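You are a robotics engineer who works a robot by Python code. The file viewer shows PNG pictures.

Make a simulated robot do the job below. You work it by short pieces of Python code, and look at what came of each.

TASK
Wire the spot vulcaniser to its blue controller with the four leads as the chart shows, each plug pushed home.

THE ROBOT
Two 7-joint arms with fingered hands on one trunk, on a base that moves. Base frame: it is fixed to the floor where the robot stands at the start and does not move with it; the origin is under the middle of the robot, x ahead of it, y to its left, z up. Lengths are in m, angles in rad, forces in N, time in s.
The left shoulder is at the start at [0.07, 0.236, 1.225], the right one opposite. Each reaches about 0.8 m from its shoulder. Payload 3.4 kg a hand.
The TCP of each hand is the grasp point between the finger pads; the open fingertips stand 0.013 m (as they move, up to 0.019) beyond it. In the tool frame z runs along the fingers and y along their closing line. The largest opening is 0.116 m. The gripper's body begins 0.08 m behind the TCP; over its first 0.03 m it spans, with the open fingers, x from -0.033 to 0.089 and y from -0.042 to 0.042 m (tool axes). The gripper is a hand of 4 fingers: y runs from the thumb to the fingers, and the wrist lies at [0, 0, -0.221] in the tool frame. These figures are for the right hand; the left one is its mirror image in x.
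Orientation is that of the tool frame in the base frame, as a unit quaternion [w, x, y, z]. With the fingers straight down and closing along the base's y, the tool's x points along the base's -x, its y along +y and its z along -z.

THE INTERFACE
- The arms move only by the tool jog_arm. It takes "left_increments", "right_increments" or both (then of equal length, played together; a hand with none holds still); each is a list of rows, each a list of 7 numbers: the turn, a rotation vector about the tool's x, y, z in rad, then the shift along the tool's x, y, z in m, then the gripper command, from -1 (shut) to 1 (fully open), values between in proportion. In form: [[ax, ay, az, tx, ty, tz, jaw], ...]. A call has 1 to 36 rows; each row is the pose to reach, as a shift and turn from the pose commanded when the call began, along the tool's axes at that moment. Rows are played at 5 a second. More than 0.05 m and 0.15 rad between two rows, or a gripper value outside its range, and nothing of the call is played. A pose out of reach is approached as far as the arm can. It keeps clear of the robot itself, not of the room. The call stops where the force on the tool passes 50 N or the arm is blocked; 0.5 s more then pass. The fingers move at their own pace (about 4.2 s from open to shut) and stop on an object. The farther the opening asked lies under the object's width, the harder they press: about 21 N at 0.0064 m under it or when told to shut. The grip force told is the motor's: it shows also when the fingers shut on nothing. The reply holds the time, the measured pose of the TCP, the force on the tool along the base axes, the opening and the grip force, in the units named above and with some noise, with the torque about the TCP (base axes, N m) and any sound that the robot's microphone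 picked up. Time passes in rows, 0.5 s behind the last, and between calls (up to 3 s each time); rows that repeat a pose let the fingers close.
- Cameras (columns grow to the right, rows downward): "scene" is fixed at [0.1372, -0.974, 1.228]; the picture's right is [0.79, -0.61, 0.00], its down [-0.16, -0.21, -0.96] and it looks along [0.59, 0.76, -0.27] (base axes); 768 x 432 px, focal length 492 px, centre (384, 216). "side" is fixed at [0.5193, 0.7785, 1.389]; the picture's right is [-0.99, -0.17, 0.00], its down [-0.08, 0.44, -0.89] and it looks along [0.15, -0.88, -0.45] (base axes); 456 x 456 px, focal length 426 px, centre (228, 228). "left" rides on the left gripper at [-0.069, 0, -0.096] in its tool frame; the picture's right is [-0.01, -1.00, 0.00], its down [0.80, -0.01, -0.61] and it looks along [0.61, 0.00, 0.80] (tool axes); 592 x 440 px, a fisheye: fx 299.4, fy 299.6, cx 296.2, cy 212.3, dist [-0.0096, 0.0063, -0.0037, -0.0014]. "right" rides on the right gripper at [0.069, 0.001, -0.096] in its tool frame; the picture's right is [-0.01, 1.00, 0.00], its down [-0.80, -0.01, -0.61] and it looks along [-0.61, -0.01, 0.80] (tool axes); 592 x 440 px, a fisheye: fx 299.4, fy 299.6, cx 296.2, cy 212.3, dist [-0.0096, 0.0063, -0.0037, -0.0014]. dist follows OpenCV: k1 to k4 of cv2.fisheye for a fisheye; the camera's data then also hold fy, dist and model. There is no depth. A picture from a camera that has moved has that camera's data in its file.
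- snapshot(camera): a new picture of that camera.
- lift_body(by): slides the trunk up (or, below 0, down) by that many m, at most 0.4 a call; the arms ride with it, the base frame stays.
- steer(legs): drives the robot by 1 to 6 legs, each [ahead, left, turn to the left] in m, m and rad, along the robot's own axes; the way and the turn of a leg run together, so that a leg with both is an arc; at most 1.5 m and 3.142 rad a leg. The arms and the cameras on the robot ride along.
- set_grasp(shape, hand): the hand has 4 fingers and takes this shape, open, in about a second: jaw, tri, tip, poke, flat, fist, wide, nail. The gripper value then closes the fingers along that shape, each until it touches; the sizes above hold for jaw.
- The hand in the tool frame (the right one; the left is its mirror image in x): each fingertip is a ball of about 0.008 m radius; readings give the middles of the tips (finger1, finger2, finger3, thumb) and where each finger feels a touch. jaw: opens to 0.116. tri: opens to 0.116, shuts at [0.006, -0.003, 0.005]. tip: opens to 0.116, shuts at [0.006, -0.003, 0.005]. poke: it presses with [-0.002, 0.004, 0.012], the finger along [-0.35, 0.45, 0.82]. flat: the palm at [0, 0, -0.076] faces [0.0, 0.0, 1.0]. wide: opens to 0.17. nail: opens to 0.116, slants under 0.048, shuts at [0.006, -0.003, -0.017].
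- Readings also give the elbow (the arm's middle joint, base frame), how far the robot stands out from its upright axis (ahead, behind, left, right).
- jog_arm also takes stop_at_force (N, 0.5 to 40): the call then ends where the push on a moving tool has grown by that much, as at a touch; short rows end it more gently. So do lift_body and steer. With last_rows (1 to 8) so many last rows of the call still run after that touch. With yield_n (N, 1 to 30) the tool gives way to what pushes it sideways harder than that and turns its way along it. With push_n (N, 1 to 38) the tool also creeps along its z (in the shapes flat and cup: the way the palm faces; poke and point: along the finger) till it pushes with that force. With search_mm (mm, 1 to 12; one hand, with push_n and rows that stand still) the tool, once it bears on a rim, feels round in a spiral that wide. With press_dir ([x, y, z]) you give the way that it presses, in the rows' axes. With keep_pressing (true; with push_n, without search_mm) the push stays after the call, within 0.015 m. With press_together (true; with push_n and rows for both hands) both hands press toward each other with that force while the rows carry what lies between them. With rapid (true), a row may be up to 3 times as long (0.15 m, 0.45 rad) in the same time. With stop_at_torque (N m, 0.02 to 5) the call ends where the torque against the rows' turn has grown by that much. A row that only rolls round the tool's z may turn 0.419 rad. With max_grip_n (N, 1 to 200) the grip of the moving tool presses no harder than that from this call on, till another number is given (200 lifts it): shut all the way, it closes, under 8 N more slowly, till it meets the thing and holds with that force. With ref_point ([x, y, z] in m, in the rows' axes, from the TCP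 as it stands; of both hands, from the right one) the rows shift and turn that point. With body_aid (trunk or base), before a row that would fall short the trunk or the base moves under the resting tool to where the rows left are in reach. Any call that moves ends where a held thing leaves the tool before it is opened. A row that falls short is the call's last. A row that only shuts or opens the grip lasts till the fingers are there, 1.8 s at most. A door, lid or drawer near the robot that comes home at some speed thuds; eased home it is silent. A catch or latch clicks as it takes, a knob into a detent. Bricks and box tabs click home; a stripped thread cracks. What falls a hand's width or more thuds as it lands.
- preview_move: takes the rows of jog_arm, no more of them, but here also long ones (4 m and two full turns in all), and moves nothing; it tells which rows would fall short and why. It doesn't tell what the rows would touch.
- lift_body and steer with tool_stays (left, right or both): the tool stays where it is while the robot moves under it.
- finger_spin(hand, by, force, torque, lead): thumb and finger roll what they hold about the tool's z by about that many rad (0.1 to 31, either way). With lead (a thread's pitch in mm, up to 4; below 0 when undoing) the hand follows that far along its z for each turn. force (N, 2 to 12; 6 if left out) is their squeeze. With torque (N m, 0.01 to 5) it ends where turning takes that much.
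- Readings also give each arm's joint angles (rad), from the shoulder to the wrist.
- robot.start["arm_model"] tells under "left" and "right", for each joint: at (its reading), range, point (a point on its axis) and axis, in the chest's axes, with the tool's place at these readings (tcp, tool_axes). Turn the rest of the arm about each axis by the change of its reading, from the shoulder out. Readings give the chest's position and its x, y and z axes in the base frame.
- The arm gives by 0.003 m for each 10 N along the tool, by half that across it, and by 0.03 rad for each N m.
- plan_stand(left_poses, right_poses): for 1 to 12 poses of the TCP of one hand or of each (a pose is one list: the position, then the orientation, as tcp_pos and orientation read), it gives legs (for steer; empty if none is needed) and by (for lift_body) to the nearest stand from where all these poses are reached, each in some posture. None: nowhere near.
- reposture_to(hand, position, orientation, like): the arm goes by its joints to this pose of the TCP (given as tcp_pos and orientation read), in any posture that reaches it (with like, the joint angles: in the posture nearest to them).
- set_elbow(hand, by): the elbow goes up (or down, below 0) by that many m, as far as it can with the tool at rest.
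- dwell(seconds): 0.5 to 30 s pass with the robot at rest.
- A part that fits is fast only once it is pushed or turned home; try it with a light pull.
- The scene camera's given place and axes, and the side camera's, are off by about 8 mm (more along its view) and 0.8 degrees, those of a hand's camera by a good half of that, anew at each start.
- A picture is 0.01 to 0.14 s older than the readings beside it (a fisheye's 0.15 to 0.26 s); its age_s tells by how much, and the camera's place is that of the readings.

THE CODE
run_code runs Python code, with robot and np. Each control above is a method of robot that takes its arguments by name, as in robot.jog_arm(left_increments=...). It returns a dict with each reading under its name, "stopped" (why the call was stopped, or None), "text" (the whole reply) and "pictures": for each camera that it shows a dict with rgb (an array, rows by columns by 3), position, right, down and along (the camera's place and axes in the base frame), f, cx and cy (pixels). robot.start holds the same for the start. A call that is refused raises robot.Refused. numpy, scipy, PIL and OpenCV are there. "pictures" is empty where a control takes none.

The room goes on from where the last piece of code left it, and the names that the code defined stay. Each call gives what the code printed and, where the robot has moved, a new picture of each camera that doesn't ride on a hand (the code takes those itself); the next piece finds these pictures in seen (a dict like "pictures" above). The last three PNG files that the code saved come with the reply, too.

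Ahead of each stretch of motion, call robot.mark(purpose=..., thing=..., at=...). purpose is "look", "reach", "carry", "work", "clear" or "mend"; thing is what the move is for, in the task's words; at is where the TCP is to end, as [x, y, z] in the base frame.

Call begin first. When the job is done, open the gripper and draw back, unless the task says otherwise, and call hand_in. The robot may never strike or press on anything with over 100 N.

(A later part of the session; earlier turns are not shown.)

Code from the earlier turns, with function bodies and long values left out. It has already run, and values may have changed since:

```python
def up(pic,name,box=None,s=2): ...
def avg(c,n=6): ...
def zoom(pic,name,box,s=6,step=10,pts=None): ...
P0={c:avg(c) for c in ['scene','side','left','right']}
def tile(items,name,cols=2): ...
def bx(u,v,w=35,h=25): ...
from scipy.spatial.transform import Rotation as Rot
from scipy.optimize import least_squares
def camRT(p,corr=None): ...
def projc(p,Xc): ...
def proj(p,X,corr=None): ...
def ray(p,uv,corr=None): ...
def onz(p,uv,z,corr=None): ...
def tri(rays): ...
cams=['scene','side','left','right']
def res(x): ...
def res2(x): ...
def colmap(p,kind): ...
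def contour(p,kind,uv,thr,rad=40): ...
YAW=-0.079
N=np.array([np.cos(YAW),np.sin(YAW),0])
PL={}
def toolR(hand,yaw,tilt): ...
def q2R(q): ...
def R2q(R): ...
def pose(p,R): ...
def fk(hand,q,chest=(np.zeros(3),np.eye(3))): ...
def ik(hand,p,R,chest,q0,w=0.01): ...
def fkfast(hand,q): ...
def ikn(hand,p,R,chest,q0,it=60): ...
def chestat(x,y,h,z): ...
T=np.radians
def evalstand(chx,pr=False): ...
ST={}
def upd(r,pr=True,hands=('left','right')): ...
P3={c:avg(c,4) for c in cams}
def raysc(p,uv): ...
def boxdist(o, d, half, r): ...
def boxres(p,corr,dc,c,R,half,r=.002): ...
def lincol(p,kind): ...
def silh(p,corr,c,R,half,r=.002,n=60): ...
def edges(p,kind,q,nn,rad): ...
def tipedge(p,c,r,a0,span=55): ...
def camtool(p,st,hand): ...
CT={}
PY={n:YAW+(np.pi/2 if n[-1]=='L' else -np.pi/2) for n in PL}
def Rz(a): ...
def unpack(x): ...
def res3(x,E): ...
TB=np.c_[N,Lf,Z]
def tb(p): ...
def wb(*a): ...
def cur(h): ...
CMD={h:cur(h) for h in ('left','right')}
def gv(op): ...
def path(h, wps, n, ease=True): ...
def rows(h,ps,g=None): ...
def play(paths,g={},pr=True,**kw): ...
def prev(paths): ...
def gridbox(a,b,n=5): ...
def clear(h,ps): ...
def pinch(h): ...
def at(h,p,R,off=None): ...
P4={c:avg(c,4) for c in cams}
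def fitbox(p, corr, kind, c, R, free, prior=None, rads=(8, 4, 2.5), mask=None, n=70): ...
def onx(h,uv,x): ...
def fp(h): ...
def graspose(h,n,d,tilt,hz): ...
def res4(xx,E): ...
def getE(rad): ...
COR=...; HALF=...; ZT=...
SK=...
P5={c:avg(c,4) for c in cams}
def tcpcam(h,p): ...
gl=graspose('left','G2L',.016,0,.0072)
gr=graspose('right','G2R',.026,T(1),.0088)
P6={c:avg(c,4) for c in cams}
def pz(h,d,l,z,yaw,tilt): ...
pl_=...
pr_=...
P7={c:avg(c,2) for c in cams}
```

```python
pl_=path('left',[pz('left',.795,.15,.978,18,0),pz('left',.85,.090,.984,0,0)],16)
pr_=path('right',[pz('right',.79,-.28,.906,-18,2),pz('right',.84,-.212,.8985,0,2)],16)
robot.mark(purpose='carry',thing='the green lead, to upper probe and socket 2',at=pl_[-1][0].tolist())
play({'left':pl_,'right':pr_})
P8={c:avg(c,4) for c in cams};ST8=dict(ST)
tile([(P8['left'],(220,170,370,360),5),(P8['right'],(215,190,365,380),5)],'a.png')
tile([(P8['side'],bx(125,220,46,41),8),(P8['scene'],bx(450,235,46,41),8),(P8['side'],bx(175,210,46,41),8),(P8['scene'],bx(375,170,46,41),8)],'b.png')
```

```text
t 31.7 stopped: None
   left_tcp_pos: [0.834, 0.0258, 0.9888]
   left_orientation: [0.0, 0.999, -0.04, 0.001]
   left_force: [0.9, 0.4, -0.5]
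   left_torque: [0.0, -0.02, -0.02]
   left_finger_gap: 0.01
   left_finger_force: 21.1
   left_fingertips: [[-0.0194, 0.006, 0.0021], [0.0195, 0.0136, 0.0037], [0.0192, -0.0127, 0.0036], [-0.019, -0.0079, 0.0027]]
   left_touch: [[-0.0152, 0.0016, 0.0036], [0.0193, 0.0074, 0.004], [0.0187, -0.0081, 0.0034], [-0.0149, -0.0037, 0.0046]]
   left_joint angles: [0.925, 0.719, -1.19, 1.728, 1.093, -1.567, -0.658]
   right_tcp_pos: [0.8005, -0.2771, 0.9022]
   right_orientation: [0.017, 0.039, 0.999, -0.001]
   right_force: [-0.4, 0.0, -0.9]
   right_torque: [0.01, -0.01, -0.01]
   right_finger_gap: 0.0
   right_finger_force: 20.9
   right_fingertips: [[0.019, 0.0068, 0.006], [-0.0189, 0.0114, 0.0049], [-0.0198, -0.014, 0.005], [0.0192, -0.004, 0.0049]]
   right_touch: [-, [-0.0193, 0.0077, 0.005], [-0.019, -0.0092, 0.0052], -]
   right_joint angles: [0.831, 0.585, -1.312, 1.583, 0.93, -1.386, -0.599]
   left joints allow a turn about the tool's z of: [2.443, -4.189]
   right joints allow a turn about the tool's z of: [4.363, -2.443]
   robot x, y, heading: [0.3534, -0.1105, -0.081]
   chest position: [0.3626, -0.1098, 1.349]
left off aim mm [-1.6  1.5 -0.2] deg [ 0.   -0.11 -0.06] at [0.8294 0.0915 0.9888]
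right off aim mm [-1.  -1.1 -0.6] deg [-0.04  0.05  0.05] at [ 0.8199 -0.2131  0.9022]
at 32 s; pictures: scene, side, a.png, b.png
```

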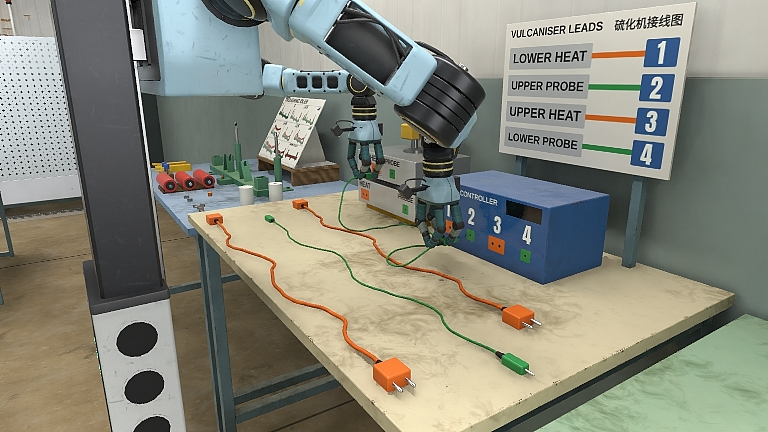

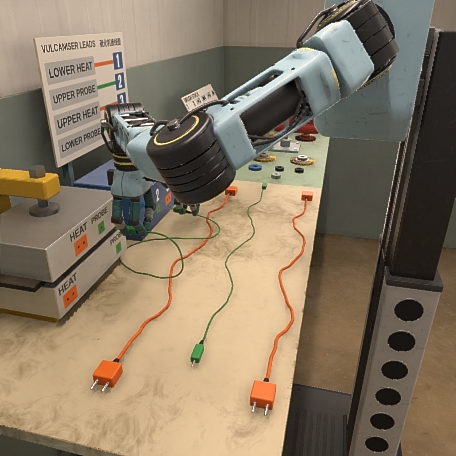

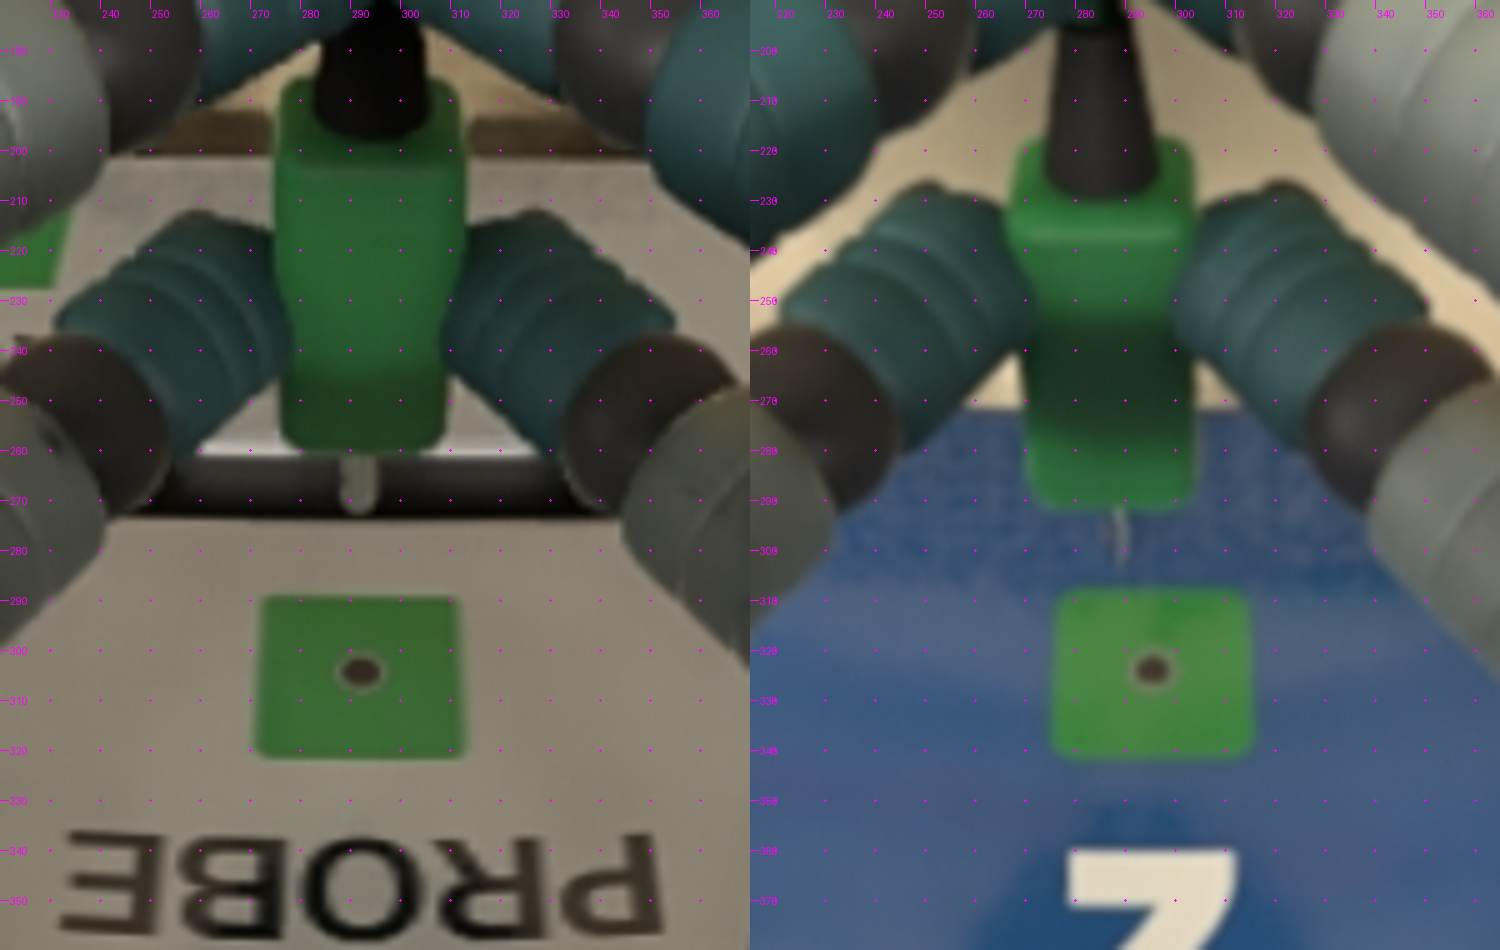

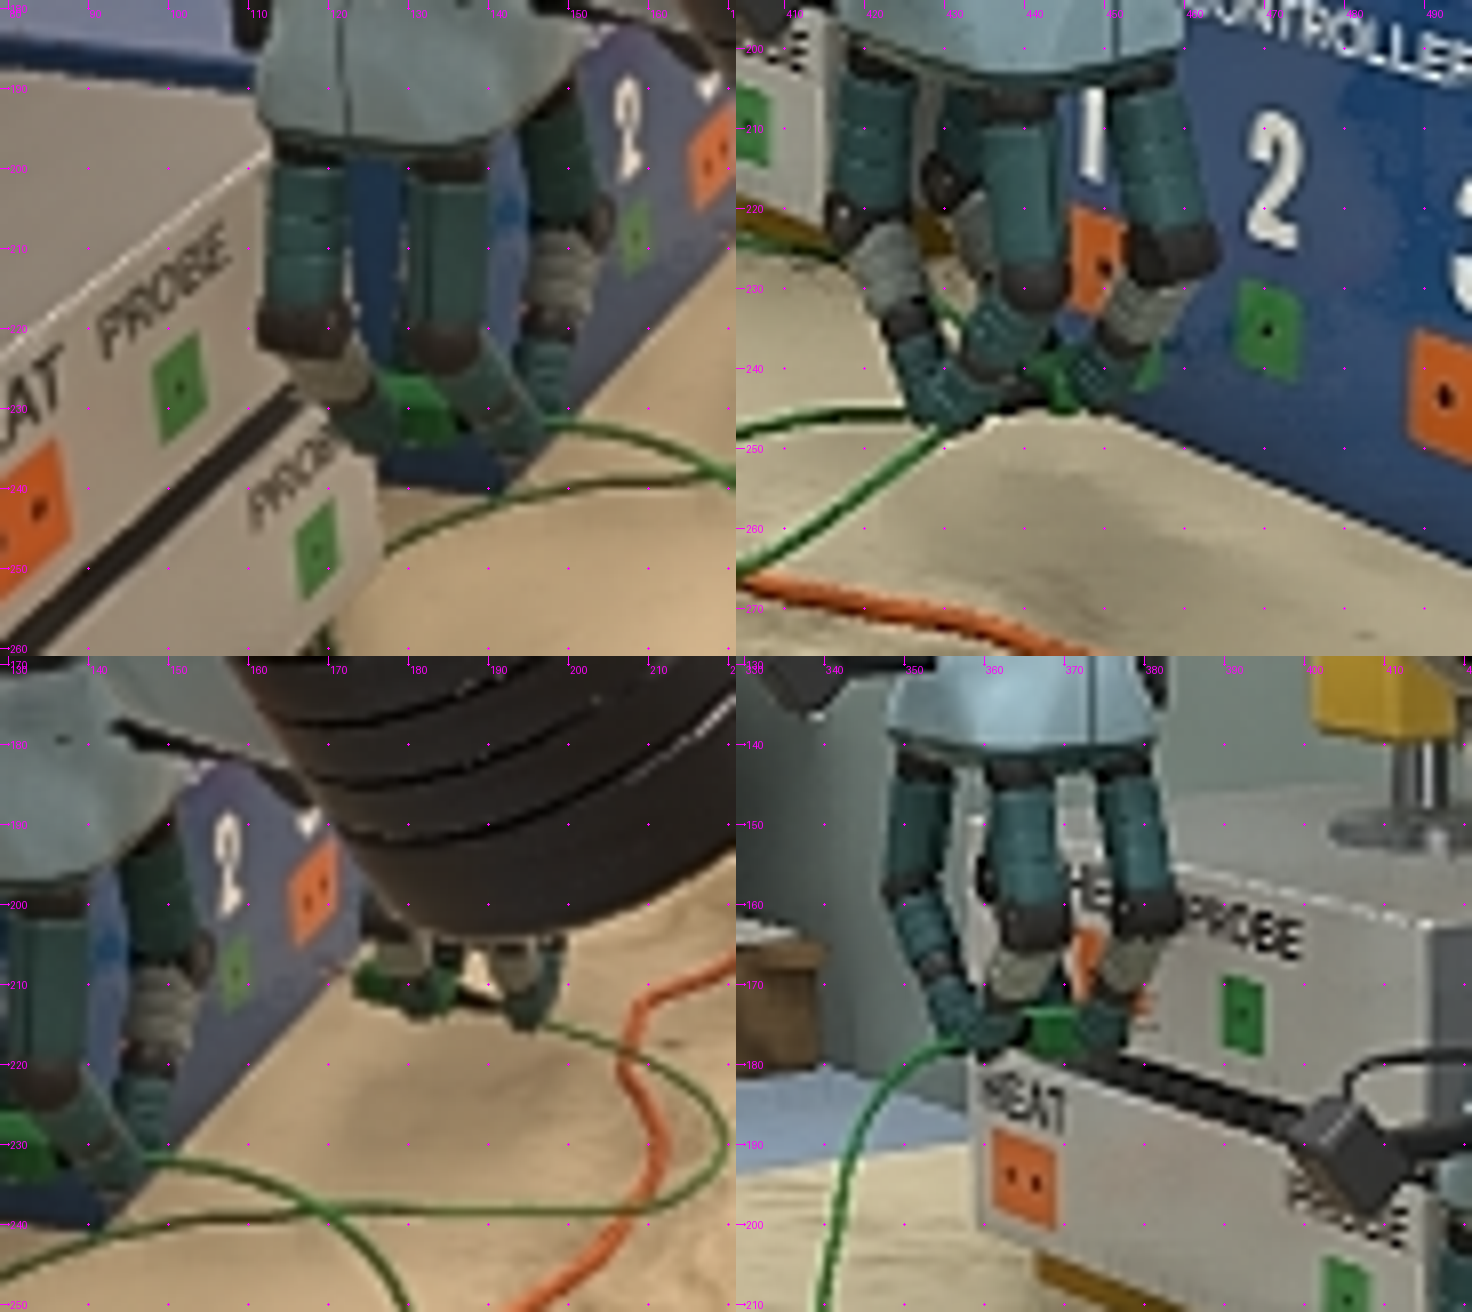

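```python
def plugR0(h):
    a=np.array([-1.,0,0]) if h=='right' else np.array([1.,0,0]);u=np.array([0,0,-1.]);return np.c_[a,np.cross(u,a),u]
PINS={'G':np.array([[.0312,0,0]]),'O':np.array([[.0352,.0095,0],[.0352,-.0095,0]])}
def inhand(h,pic,kind,d,dz,pins=None,sz=.001,name=None,pitch=0):
    # plug pose in the tool frame; d: pinch behind the front face, dz: plug axis under the TCP
    p=dict(CT[h],rgb=pic['rgb']);R0=plugR0(h);piv=fp(h).copy();piv[2]=dz
    off=np.array([d-HALF[kind][0],0,0]);sg=np.array([.04,.15,.06,.004,.003,sz]);x=np.zeros(6);x[1]=-pitch
    def P_(x): R=R0@Rot.from_rotvec(x[:3]).as_matrix();return piv+R0@x[3:]+R@off,R
    vp=proj(p,fp(h),COR[h])[0,1]
    for rad in (9,5,3,2):
        q,nn=silh(p,COR[h],*P_(x),HALF[kind],n=140);e=edges(p,kind,q,nn,rad)
        e=e[(e[:,1]<vp-15)|(e[:,1]>vp+19)];dc=raysc(p,e)
        def f(x):
            c,R=P_(x);r=[boxres(p,COR[h],dc,c,R,HALF[kind])/.5,x/sg]
            r[0]=np.sign(r[0])*np.sqrt(np.log1p(r[0]**2))*.5
            if pins is not None: r.append((proj(p,c+PINS[kind]@R.T,COR[h])-np.array(pins)).ravel()/.5)
            return np.concatenate(r)
        x=least_squares(f,x,x_scale=sg).x
    c,R=P_(x);print(h,'roll,pitchup,yaw',np.round(np.degrees(x[:3])*[1,-1,1],1),'shift mm',np.round(x[3:]*1000,1),'c',c,'n',len(e),'med',np.round(np.median(np.abs(boxres(p,COR[h],dc,c,R,HALF[kind]))),2),'pins',proj(p,c+PINS[kind]@R.T,COR[h]))
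    q,_=silh(p,COR[h],c,R,HALF[kind],n=40)
    ex=proj(p,c+np.r_[PINS[kind],[[-HALF[kind][0],0,0],[-HALF[kind][0]-.014,0,0]]]@R.T,COR[h])
    return c,R,np.r_[q,ex]
IH={}
for pins in (0,1):
    IH['left']=inhand('left',P8['left'],'G',.015,.0062,[(291.7,269.3)] if pins else None)
    IH['right']=inhand('right',P8['right'],'G',.025,.009,[(288,300.8)] if pins else None)
print('on the bench:')
inhand('left',P6['left'],'G',.015,.0062,[(290.7,268.6)]);inhand('right',P6['right'],'G',.025,.007,[(291,295.5)])
def onpanel(p,uv,corr,depth):
    t,d=ray(p,uv,corr);return t+d*(depth-t@N)/(d@N)
for h,n,uv in [('left','UP',(292,304.3)),('right','2',(295.5,323.9))]:
    print(h,'tcp by cam',tb(tcpcam(h,P8[h])[0]),'read',tb(cur(h)[0]),'cmd',tb(CMD[h][0]))
    print(' hole',tb(onpanel(P8[h],uv,COR[h],SK[n]@N)),tb(SK[n]))
    p,R=tcpcam(h,P8[h]);c,Rp,_=IH[h];print(' tip',tb(p+R@(c+Rp@PINS['G'][0])))
print([tb(onpanel(P8['left'],uv,COR['left'],.911)) for uv in [(272.2,289),(312.3,289.5),(270.4,321.5),(313.3,322)]])
print([tb(onpanel(P8['right'],uv,COR['right'],.910)) for uv in [(276,307.8),(314.8,307),(274.8,341.8),(316.2,341.5)]])
print(tb(onz(P8['right'],(308,271.6),ZT,COR['right'])))
tile([(P8['left'],(250,140,340,290),7,IH['left'][2]),(P8['right'],(245,170,335,320),7,IH['right'][2])],'a.png')
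up(P8['left'],'l.png');up(P8['right'],'r.png')
```

```text
left roll,pitchup,yaw [ 0.1  0.7 -1.1] shift mm [-0.5 -0.2  0.8] c [0.0165 0.0001 0.0054] n 80 med 0.32 pins [[291.4352 272.4077]]
right roll,pitchup,yaw [0.3 8.2 0.2] shift mm [ 0.6 -1.2  0.3] c [-0.0275 -0.0011  0.0076] n 79 med 0.17 pins [[288.5313 304.2191]]
left roll,pitchup,yaw [-0.6 -3.3 -1. ] shift mm [-0.9 -0.1  1.2] c [0.0161 0.0001 0.0048] n 78 med 0.44 pins [[291.6978 269.5317]]
right roll,pitchup,yaw [-0.4  4.1 -0.2] shift mm [ 0.1 -1.1  1.3] c [-0.027  -0.0012  0.0071] n 79 med 0.27 pins [[288.1861 301.2978]]
on the bench:
left roll,pitchup,yaw [-0.1 -3.9 -1.5] shift mm [-2.1 -0.2  2.3] c [0.0149 0.0002 0.0038] n 79 med 0.39 pins [[290.8704 269.0476]]
right roll,pitchup,yaw [-1.1 -3.2  1. ] shift mm [-1.  -0.4  1.7] c [-0.0259 -0.0003  0.0057] n 77 med 0.2 pins [[291.1021 296.0989]]
left tcp by cam [0.8287 0.0891 0.9874] read [0.8294 0.0915 0.9888] cmd [0.831 0.09  0.989]
 hole [0.9112 0.0885 0.9781] [0.9112 0.0902 0.9806]
 tip [0.876  0.0884 0.9808]
right tcp by cam [ 0.8183 -0.2134  0.902 ] read [ 0.8199 -0.2131  0.9022] cmd [ 0.8208 -0.212   0.9028]
 hole [ 0.9101 -0.211   0.8937] [ 0.9101 -0.212   0.8954]
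 tip [ 0.8766 -0.2144  0.8992]
[array([0.911 , 0.076 , 0.9664]), array([0.911 , 0.1013, 0.9668]), array([0.911 , 0.076 , 0.9908]), array([0.911 , 0.1008, 0.9911])]
[array([ 0.91  , -0.2235,  0.8818]), array([ 0.91  , -0.1987,  0.8813]), array([ 0.91  , -0.2232,  0.9064]), array([ 0.91  , -0.1988,  0.9063])]
[ 0.911  -0.2023  0.8505]
at 32 s; pictures: a.png, l.png, r.png
```

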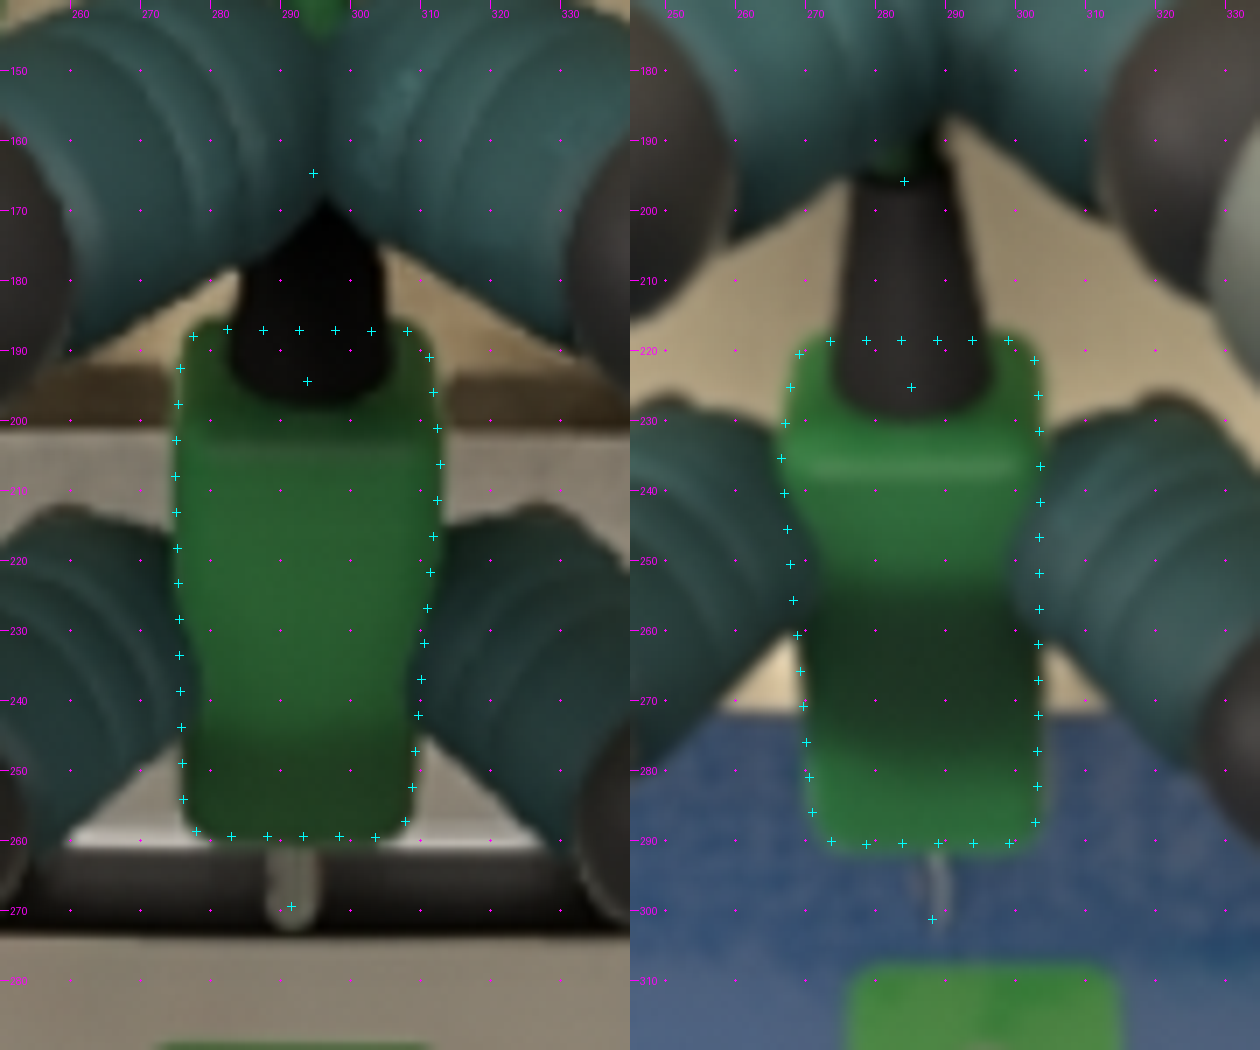

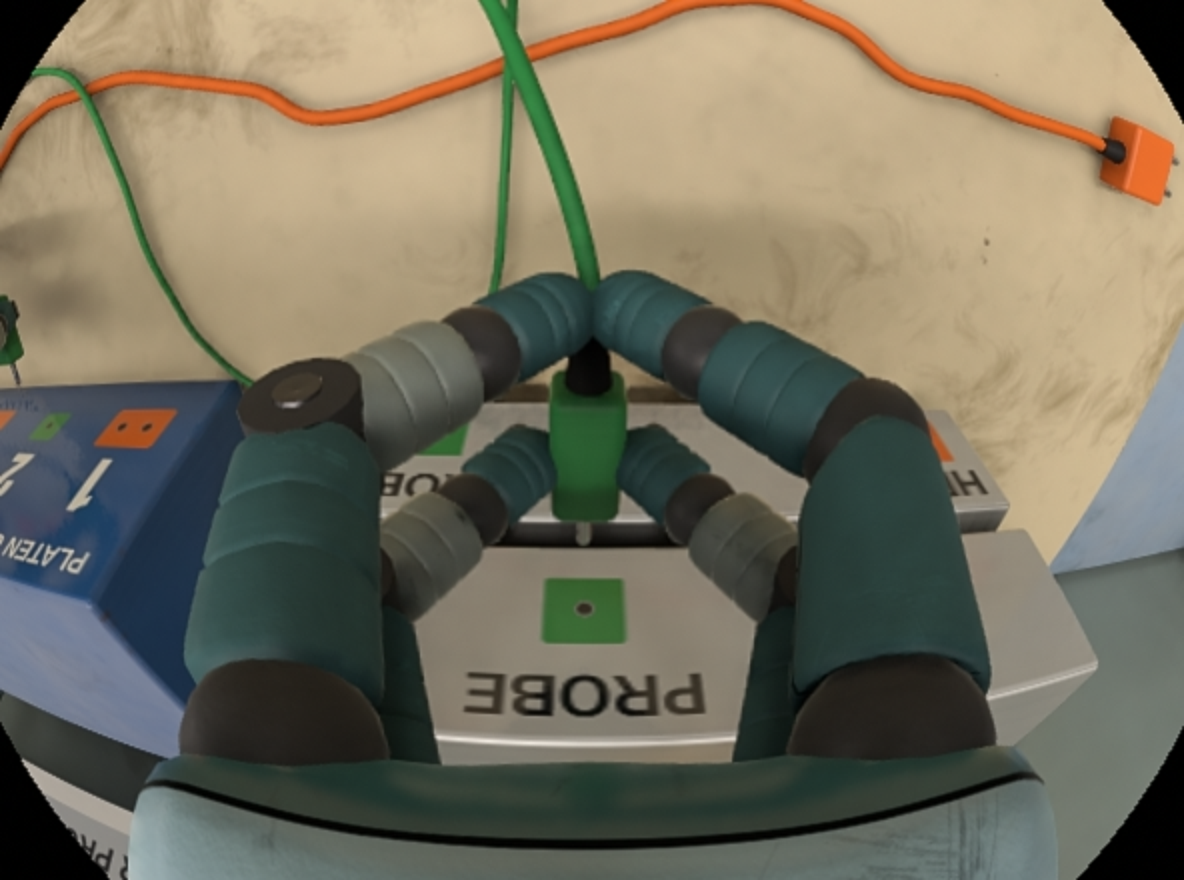

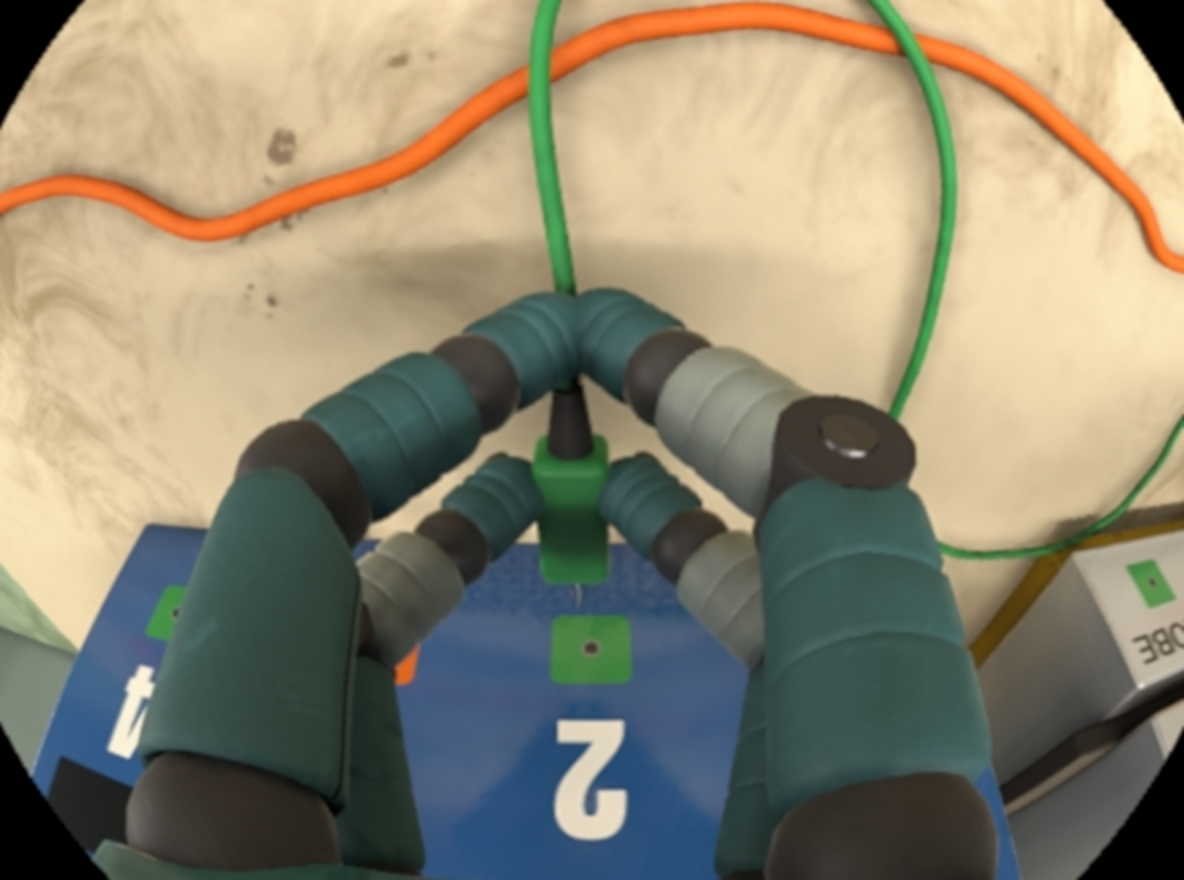

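```python
for h,n,p,v in [('left','G2L',P4['left'],(292.5,197.2)),('right','G2R',P4['right'],(288.5,169.5)),('left','G2L',P5['left'],(291.3,268.3)),('right','G2R',P5['right'],(291,295.5)),('left','G2L',P3['left'],(224,94))]:
    c,R,e,m=fitbox(p,COR[h],'G',PL[n],Rz(PY[n]),[1e-4,1e-4,.1,.01,.01,.001])
    t,d=ray(p,v,COR[h]);t=R.T@(t-c);d=R.T@d
    xh=t[0]-t[2]*d[0]/d[2];print(h,m,'tip centre',xh-.00175/(abs(d[2])/np.hypot(d[0],d[2])))
PINS['G'][0,0]=.0292
IH['left']=inhand('left',P8['left'],'G',.015,.0062,[(291.7,269.3)])
IH['right']=inhand('right',P8['right'],'G',.025,.009,[(288,300.8)])
def gapto(h,pic,n,uvs,kind):
    # hole minus pin tip centre, bench axes; all in the frame of this one picture
    p,R=tcpcam(h,pic);c,Rp,_=IH[h];tips=p+(c+PINS[kind]@Rp.T)@R.T
    holes=np.array([onpanel(pic,uv,COR[h],SK[n]@N) for uv in uvs])
    print(h,'tcp cam',tb(p),'read',tb(cur(h)[0]),'cmd',tb(CMD[h][0]));print('  holes',tb(holes),'tips',tb(tips),'plug ypr',np.round(Rot.from_matrix(TB.T@R@Rp).as_euler('ZYX',degrees=True)*[1,-1,1],1))
    g=tb(holes.mean(0)-tips.mean(0));print('  gap mm',np.round(g*1000,1));return g
def tiptool(h,kind): c,Rp,_=IH[h];return c+Rp@PINS[kind].mean(0)
def tipmove(h,kind,dv,R=None):
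    p0,R0=CMD[h];R=R0 if R is None else R;t=tiptool(h,kind);return (p0+R0@t+wb(*dv)-R@t,R)
gL=gapto('left',P8['left'],'UP',[(292,304.3)],'G');gR=gapto('right',P8['right'],'2',[(295.5,323.9)],'G')
tl=tipmove('left','G',gL-[.005,0,0],toolR('left',YAW+T(1),0));tr=tipmove('right','G',gR-[.005,0,0],toolR('right',YAW,T(-1)))
robot.mark(purpose='carry',thing='the green lead, to upper probe and socket 2',at=tl[0].tolist())
play({'left':path('left',[tl],5),'right':path('right',[tr],5)},pr=False)
P9={c:avg(c,4) for c in cams};ST9=dict(ST)
tile([(P9['left'],(255,225,330,300),9),(P9['right'],(250,255,325,330),9),(P9['side'],bx(110,228,28,28),12),(P9['scene'],bx(460,235,28,28),12)],'a.png')
tile([(P9['left'],(0,150,60,230),9),(P9['side'],bx(165,208,30,30),12)],'b.png')
```

```text
left 0.1356390101611105 tip centre 0.02910064133731729
right 0.16113969445177417 tip centre 0.0294395570486605
left 0.1387167434866162 tip centre 0.02894486665765551
right 0.12086214112119768 tip centre 0.029261984003519884
left 0.157522083740255 tip centre 0.028973433599670133
left roll,pitchup,yaw [-0.1 -0.1 -1. ] shift mm [-0.6 -0.1  1. ] c [0.0164 0.0001 0.0052] n 79 med 0.36 pins [[291.6878 269.3805]]
right roll,pitchup,yaw [-0.1  7.2 -0. ] shift mm [ 0.4 -1.2  0.7] c [-0.0273 -0.0012  0.0074] n 78 med 0.22 pins [[288.1731 300.993 ]]
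left tcp cam [0.8287 0.0891 0.9874] read [0.8294 0.0915 0.9888] cmd [0.831 0.09  0.989]
  holes [[0.9112 0.0885 0.9781]] tips [[0.8743 0.0884 0.9821]] plug ypr [-1.2 -0.1 -0.2]
  gap mm [36.8  0.1 -4. ]
right tcp cam [ 0.8183 -0.2134  0.902 ] read [ 0.8199 -0.2131  0.9022] cmd [ 0.8208 -0.212   0.9028]
  holes [[ 0.9101 -0.211   0.8937]] tips [[ 0.8747 -0.2144  0.9002]] plug ypr [ 0.1  9.1 -0. ]
  gap mm [35.4  3.3 -6.5]
left off aim mm [ 0.3  0.  -0.7] deg [ 0.02 -0.34 -0.26] at [0.8631 0.0893 0.9843]
right off aim mm [-1.5 -1.4  0.2] deg [-0.03 -0.2   0.17] at [ 0.8499 -0.2101  0.8994]
at 33 s; pictures: scene, side, a.png, b.png
```

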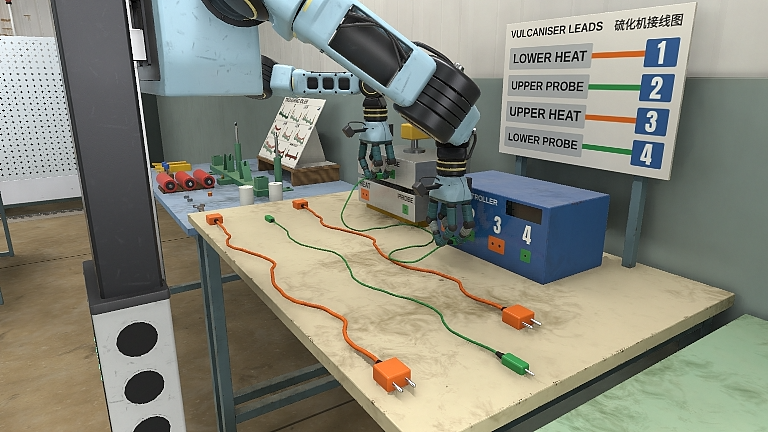

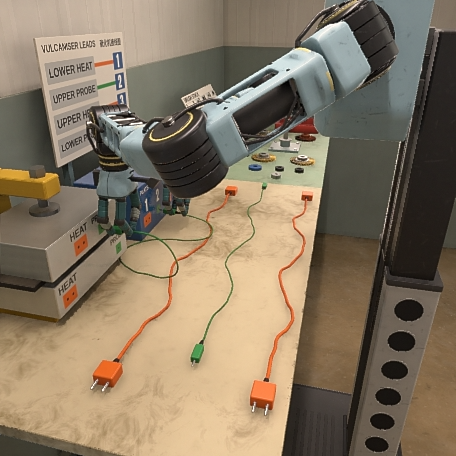

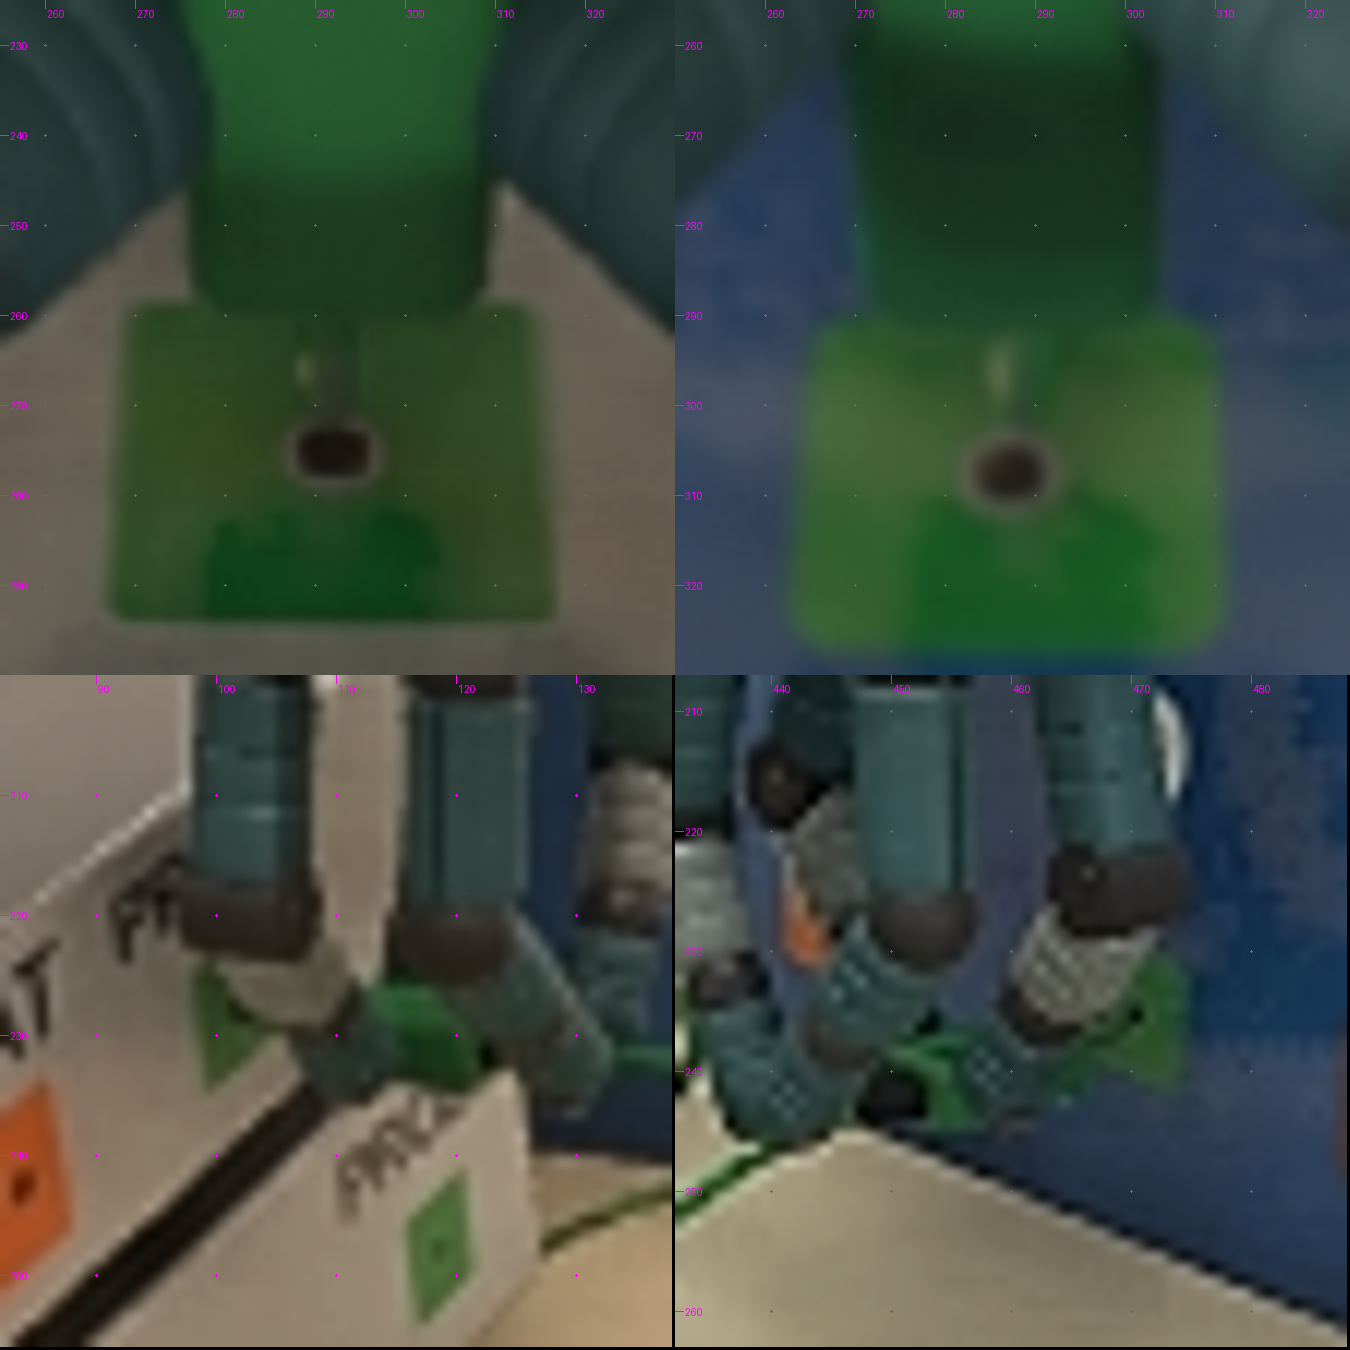

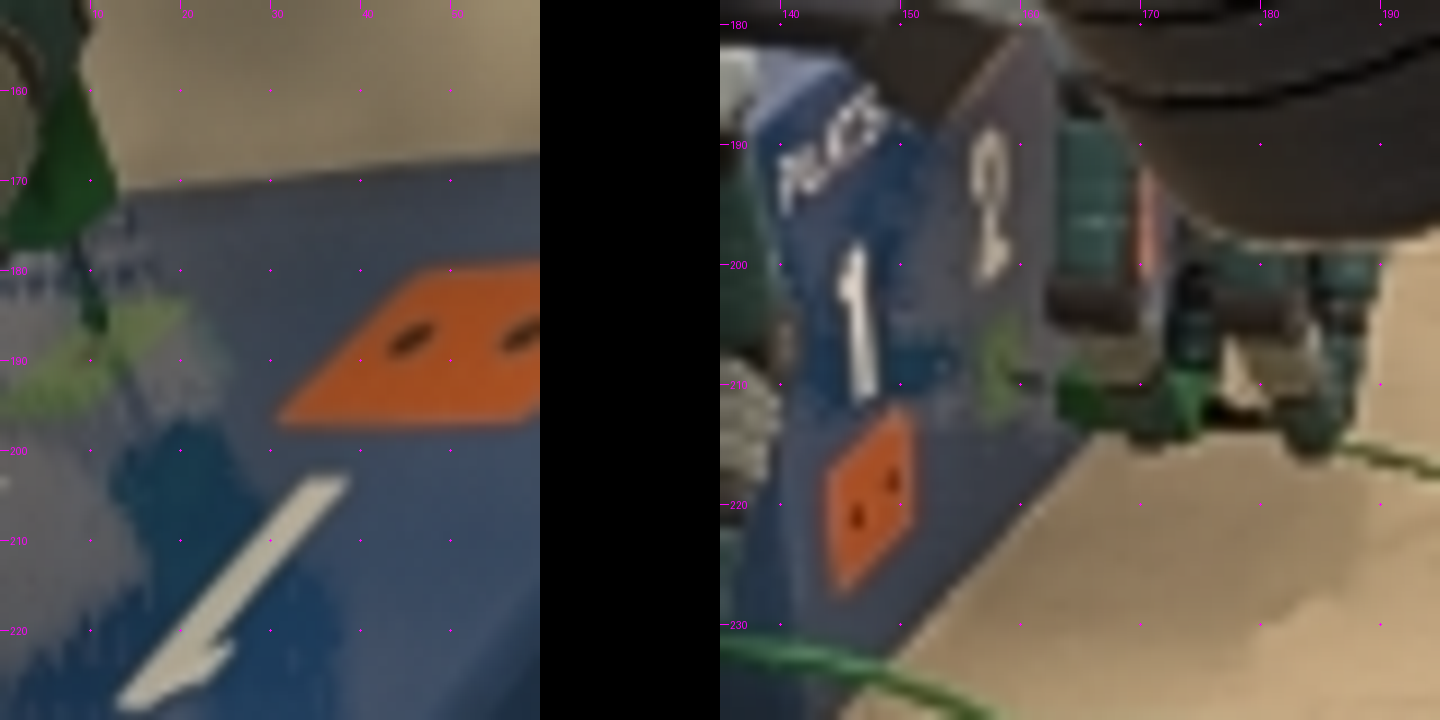

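```python
gL=gapto('left',P9['left'],'UP',[(291.9,275.2)],'G');gR=gapto('right',P9['right'],'2',[(287.2,307.5)],'G')
def mirror(h,pic,n,kind,dd=0):
    p,R=tcpcam(h,pic);c,Rp,_=IH[h];c=p+R@c;Rp=R@Rp;M=np.eye(3)-2*np.outer(N,N)
    q,_=silh(pic,COR[h],M@c+2*(SK[n]@N+dd)*N,M@Rp,HALF[kind],n=200);return q[:,1].min()
for dd in (-.002,-.001,0,.001,.002):
    print(dd,mirror('left',P9['left'],'UP','G',dd),mirror('right',P9['right'],'2','G',dd),
      np.linalg.norm(np.subtract(*[onpanel(P9['left'],uv,COR['left'],SK['UP']@N+dd) for uv in [(267.6,275.2),(315.9,275.2)]])),
      np.linalg.norm(np.subtract(*[onpanel(P9['right'],uv,COR['right'],SK['2']@N+dd) for uv in [(263.4,307.5),(310.7,307.5)]])))
```

```text
left tcp cam [0.8622 0.0895 0.9827] read [0.8631 0.0893 0.9843] cmd [0.8628 0.0893 0.985 ]
  holes [[0.9112 0.0897 0.9788]] tips [[0.9079 0.0895 0.9777]] plug ypr [-0.3  0.2  0. ]
  gap mm [3.3 0.1 1.1]
right tcp cam [ 0.8497 -0.2089  0.8989] read [ 0.8499 -0.2101  0.8994] cmd [ 0.8514 -0.2087  0.8992]
  holes [[ 0.9101 -0.2104  0.8956]] tips [[ 0.906  -0.2098  0.8944]] plug ypr [0.2 6.4 0. ]
  gap mm [ 4.1 -0.6  1.2]
-0.002 279.62185408589113 307.77176951898355 0.024340312004793127 0.024091105555206885
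-0.001 281.62905840642605 309.68154149326796 0.024550308070230228 0.0242825954805261
0 283.89865783772603 311.56235586455284 0.024760304135667325 0.024474085405845305
0.001 286.0865103214059 313.5376277801824 0.024970300201104422 0.024665575331164577
0.002 288.11535690571026 315.5660902794383 0.025180296266541523 0.024857065256483783
at 33 s; pictures: none, as the robot has not moved
```

```python
def line(h,dvs): p,R=CMD[h];return [(p+wb(*d),R) for d in dvs]
def look(h,extra=None,name='a.png'):
    Q={c:avg(c,3) for c in cams};p,R=cur(h);c=p+R@fp(h)
    it=[(Q[h],(235,170,350,300) if h=='left' else (230,195,345,325),5)]+[(Q[k],bx(*proj(Q[k],c+N*.01,COR[k])[0],35,40),8) for k in ('side','scene')]
    tile(it,name,3);return Q
ps=line('left',[(0,0,.001)]+[(d,0,.001) for d in np.linspace(.001,.010,7)])
robot.mark(purpose='work',thing='green plug into the upper probe socket',at=ps[-1][0].tolist())
play({'left':ps},stop_at_force=5)
Q=look('left')
```

```text
t 35.8 stopped: stopped in row 8 (left hand): the force on the tool changed by as much as was asked; the commanded pose now lies on the row's line, as far along as the tool got
   left_tcp_pos: [0.8748, 0.0208, 0.9862]
   left_orientation: [-0.001, 0.999, -0.032, 0.004]
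   left_force: [-2.2, -0.5, 0.4]
   left_torque: [-0.01, -0.05, -0.02]
   left_finger_gap: 0.0101
   left_finger_force: 20.6
   left_fingertips: [[-0.0194, 0.006, 0.0021], [0.0189, 0.011, 0.0042], [0.0192, -0.0127, 0.0036], [-0.019, -0.0079, 0.0027]]
   left_touch: [[-0.0145, 0.0013, 0.0046], [0.0195, 0.0079, 0.0037], [0.0192, -0.0084, 0.0047], [-0.0145, -0.0043, 0.0051]]
   left_joint angles: [0.974, 0.621, -1.183, 1.529, 1.087, -1.552, -0.742]
   left joints allow a turn about the tool's z of: [2.269, -4.538]
   robot x, y, heading: [0.3535, -0.1105, -0.081]
   chest position: [0.3621, -0.1099, 1.349]
   stopped in row 8 (left hand): the force on the tool changed by as much as was asked; the commanded pose now lies on the row's line, as far along as the tool got
left off aim mm [-2.4  0.5  0.2] deg [ 0.14 -0.45 -0.14] at [0.8704 0.0898 0.9862]
at 36 s; pictures: scene, side, a.png
```

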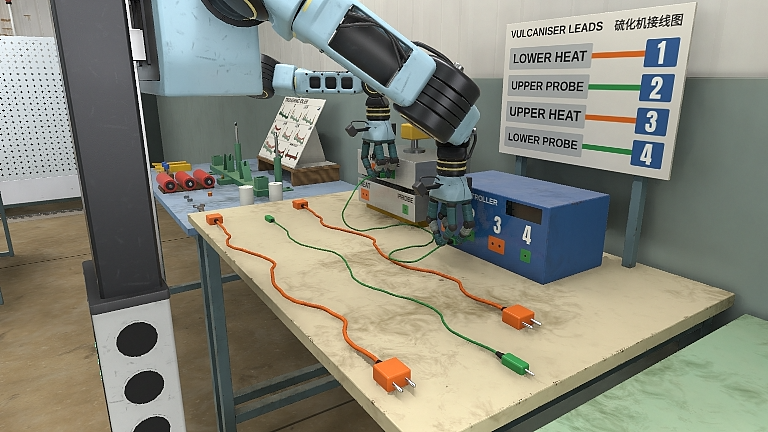

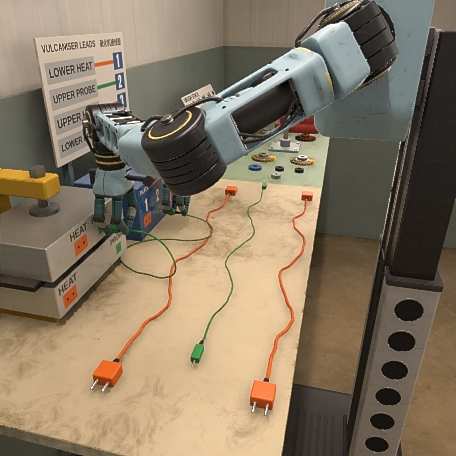

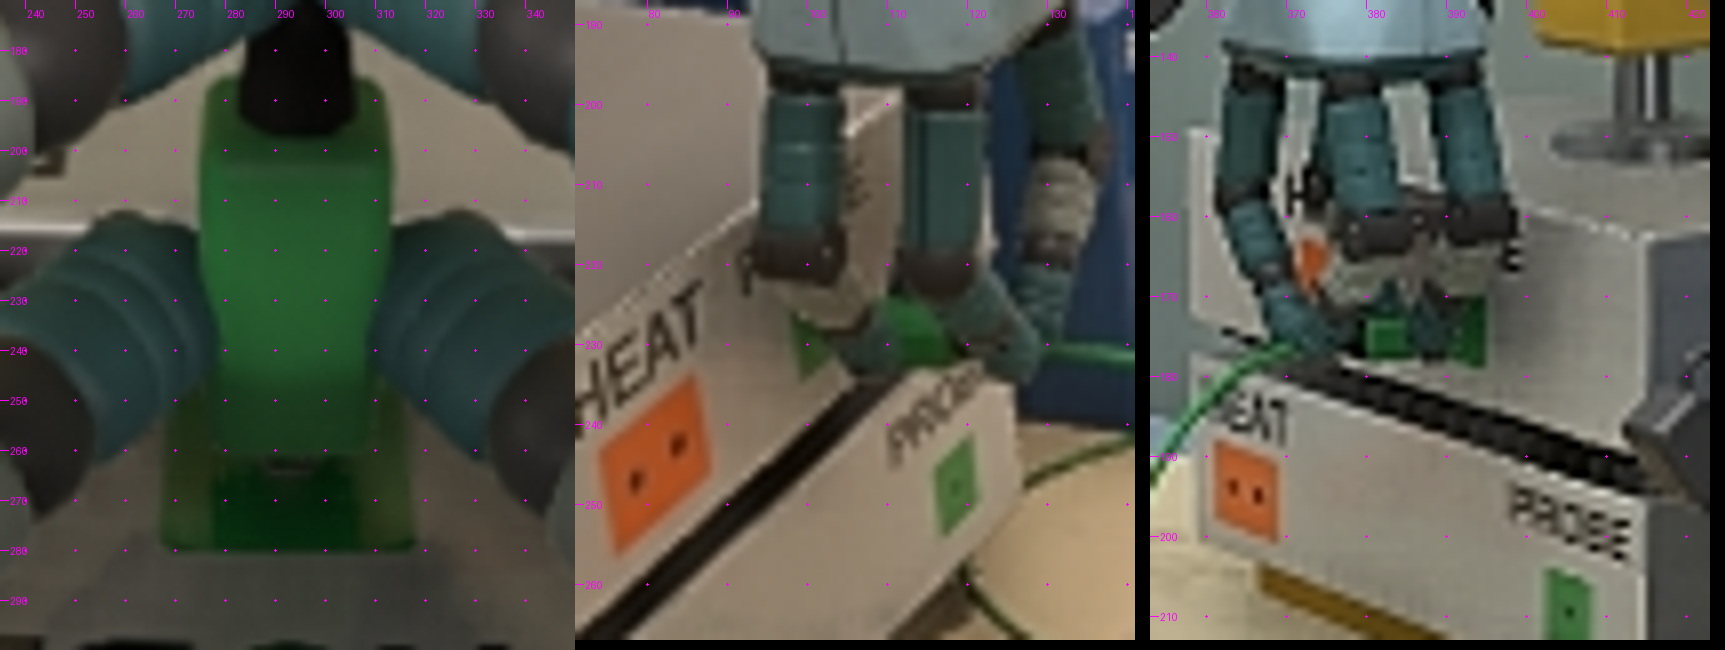

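```python
ps=line('left',[(d,0,0) for d in np.linspace(.0012,.011,9)])
robot.mark(purpose='work',thing='green plug into the upper probe socket',at=ps[-1][0].tolist())
play({'left':ps+ps[-1:]},stop_at_force=18)
Q=look('left')
```

```text
t 38.0 stopped: None
   left_tcp_pos: [0.8808, 0.0206, 0.9865]
   left_orientation: [0.0, 0.999, -0.033, 0.002]
   left_force: [-13.3, 1.5, 1.9]
   left_torque: [-0.02, -0.04, 0.01]
   left_finger_gap: 0.01
   left_finger_force: 20.8
   left_fingertips: [[-0.0194, 0.006, 0.0021], [0.0189, 0.011, 0.0042], [0.0192, -0.0127, 0.0036], [-0.019, -0.0079, 0.0027]]
   left_touch: [[-0.0153, 0.0022, 0.0039], [0.0185, 0.0077, 0.0036], [0.018, -0.0079, 0.0042], [-0.0164, -0.0037, 0.0055]]
   left_joint angles: [0.986, 0.593, -1.183, 1.471, 1.091, -1.552, -0.771]
   left joints allow a turn about the tool's z of: [2.269, -4.538]
   robot x, y, heading: [0.3534, -0.1105, -0.081]
   chest position: [0.3595, -0.1098, 1.3499]
   heard: snap
left off aim mm [-5.   0.3  0.3] deg [-0.12  0.22 -0.11] at [0.8764 0.09   0.9865]
at 38 s; pictures: scene, side, a.png
```

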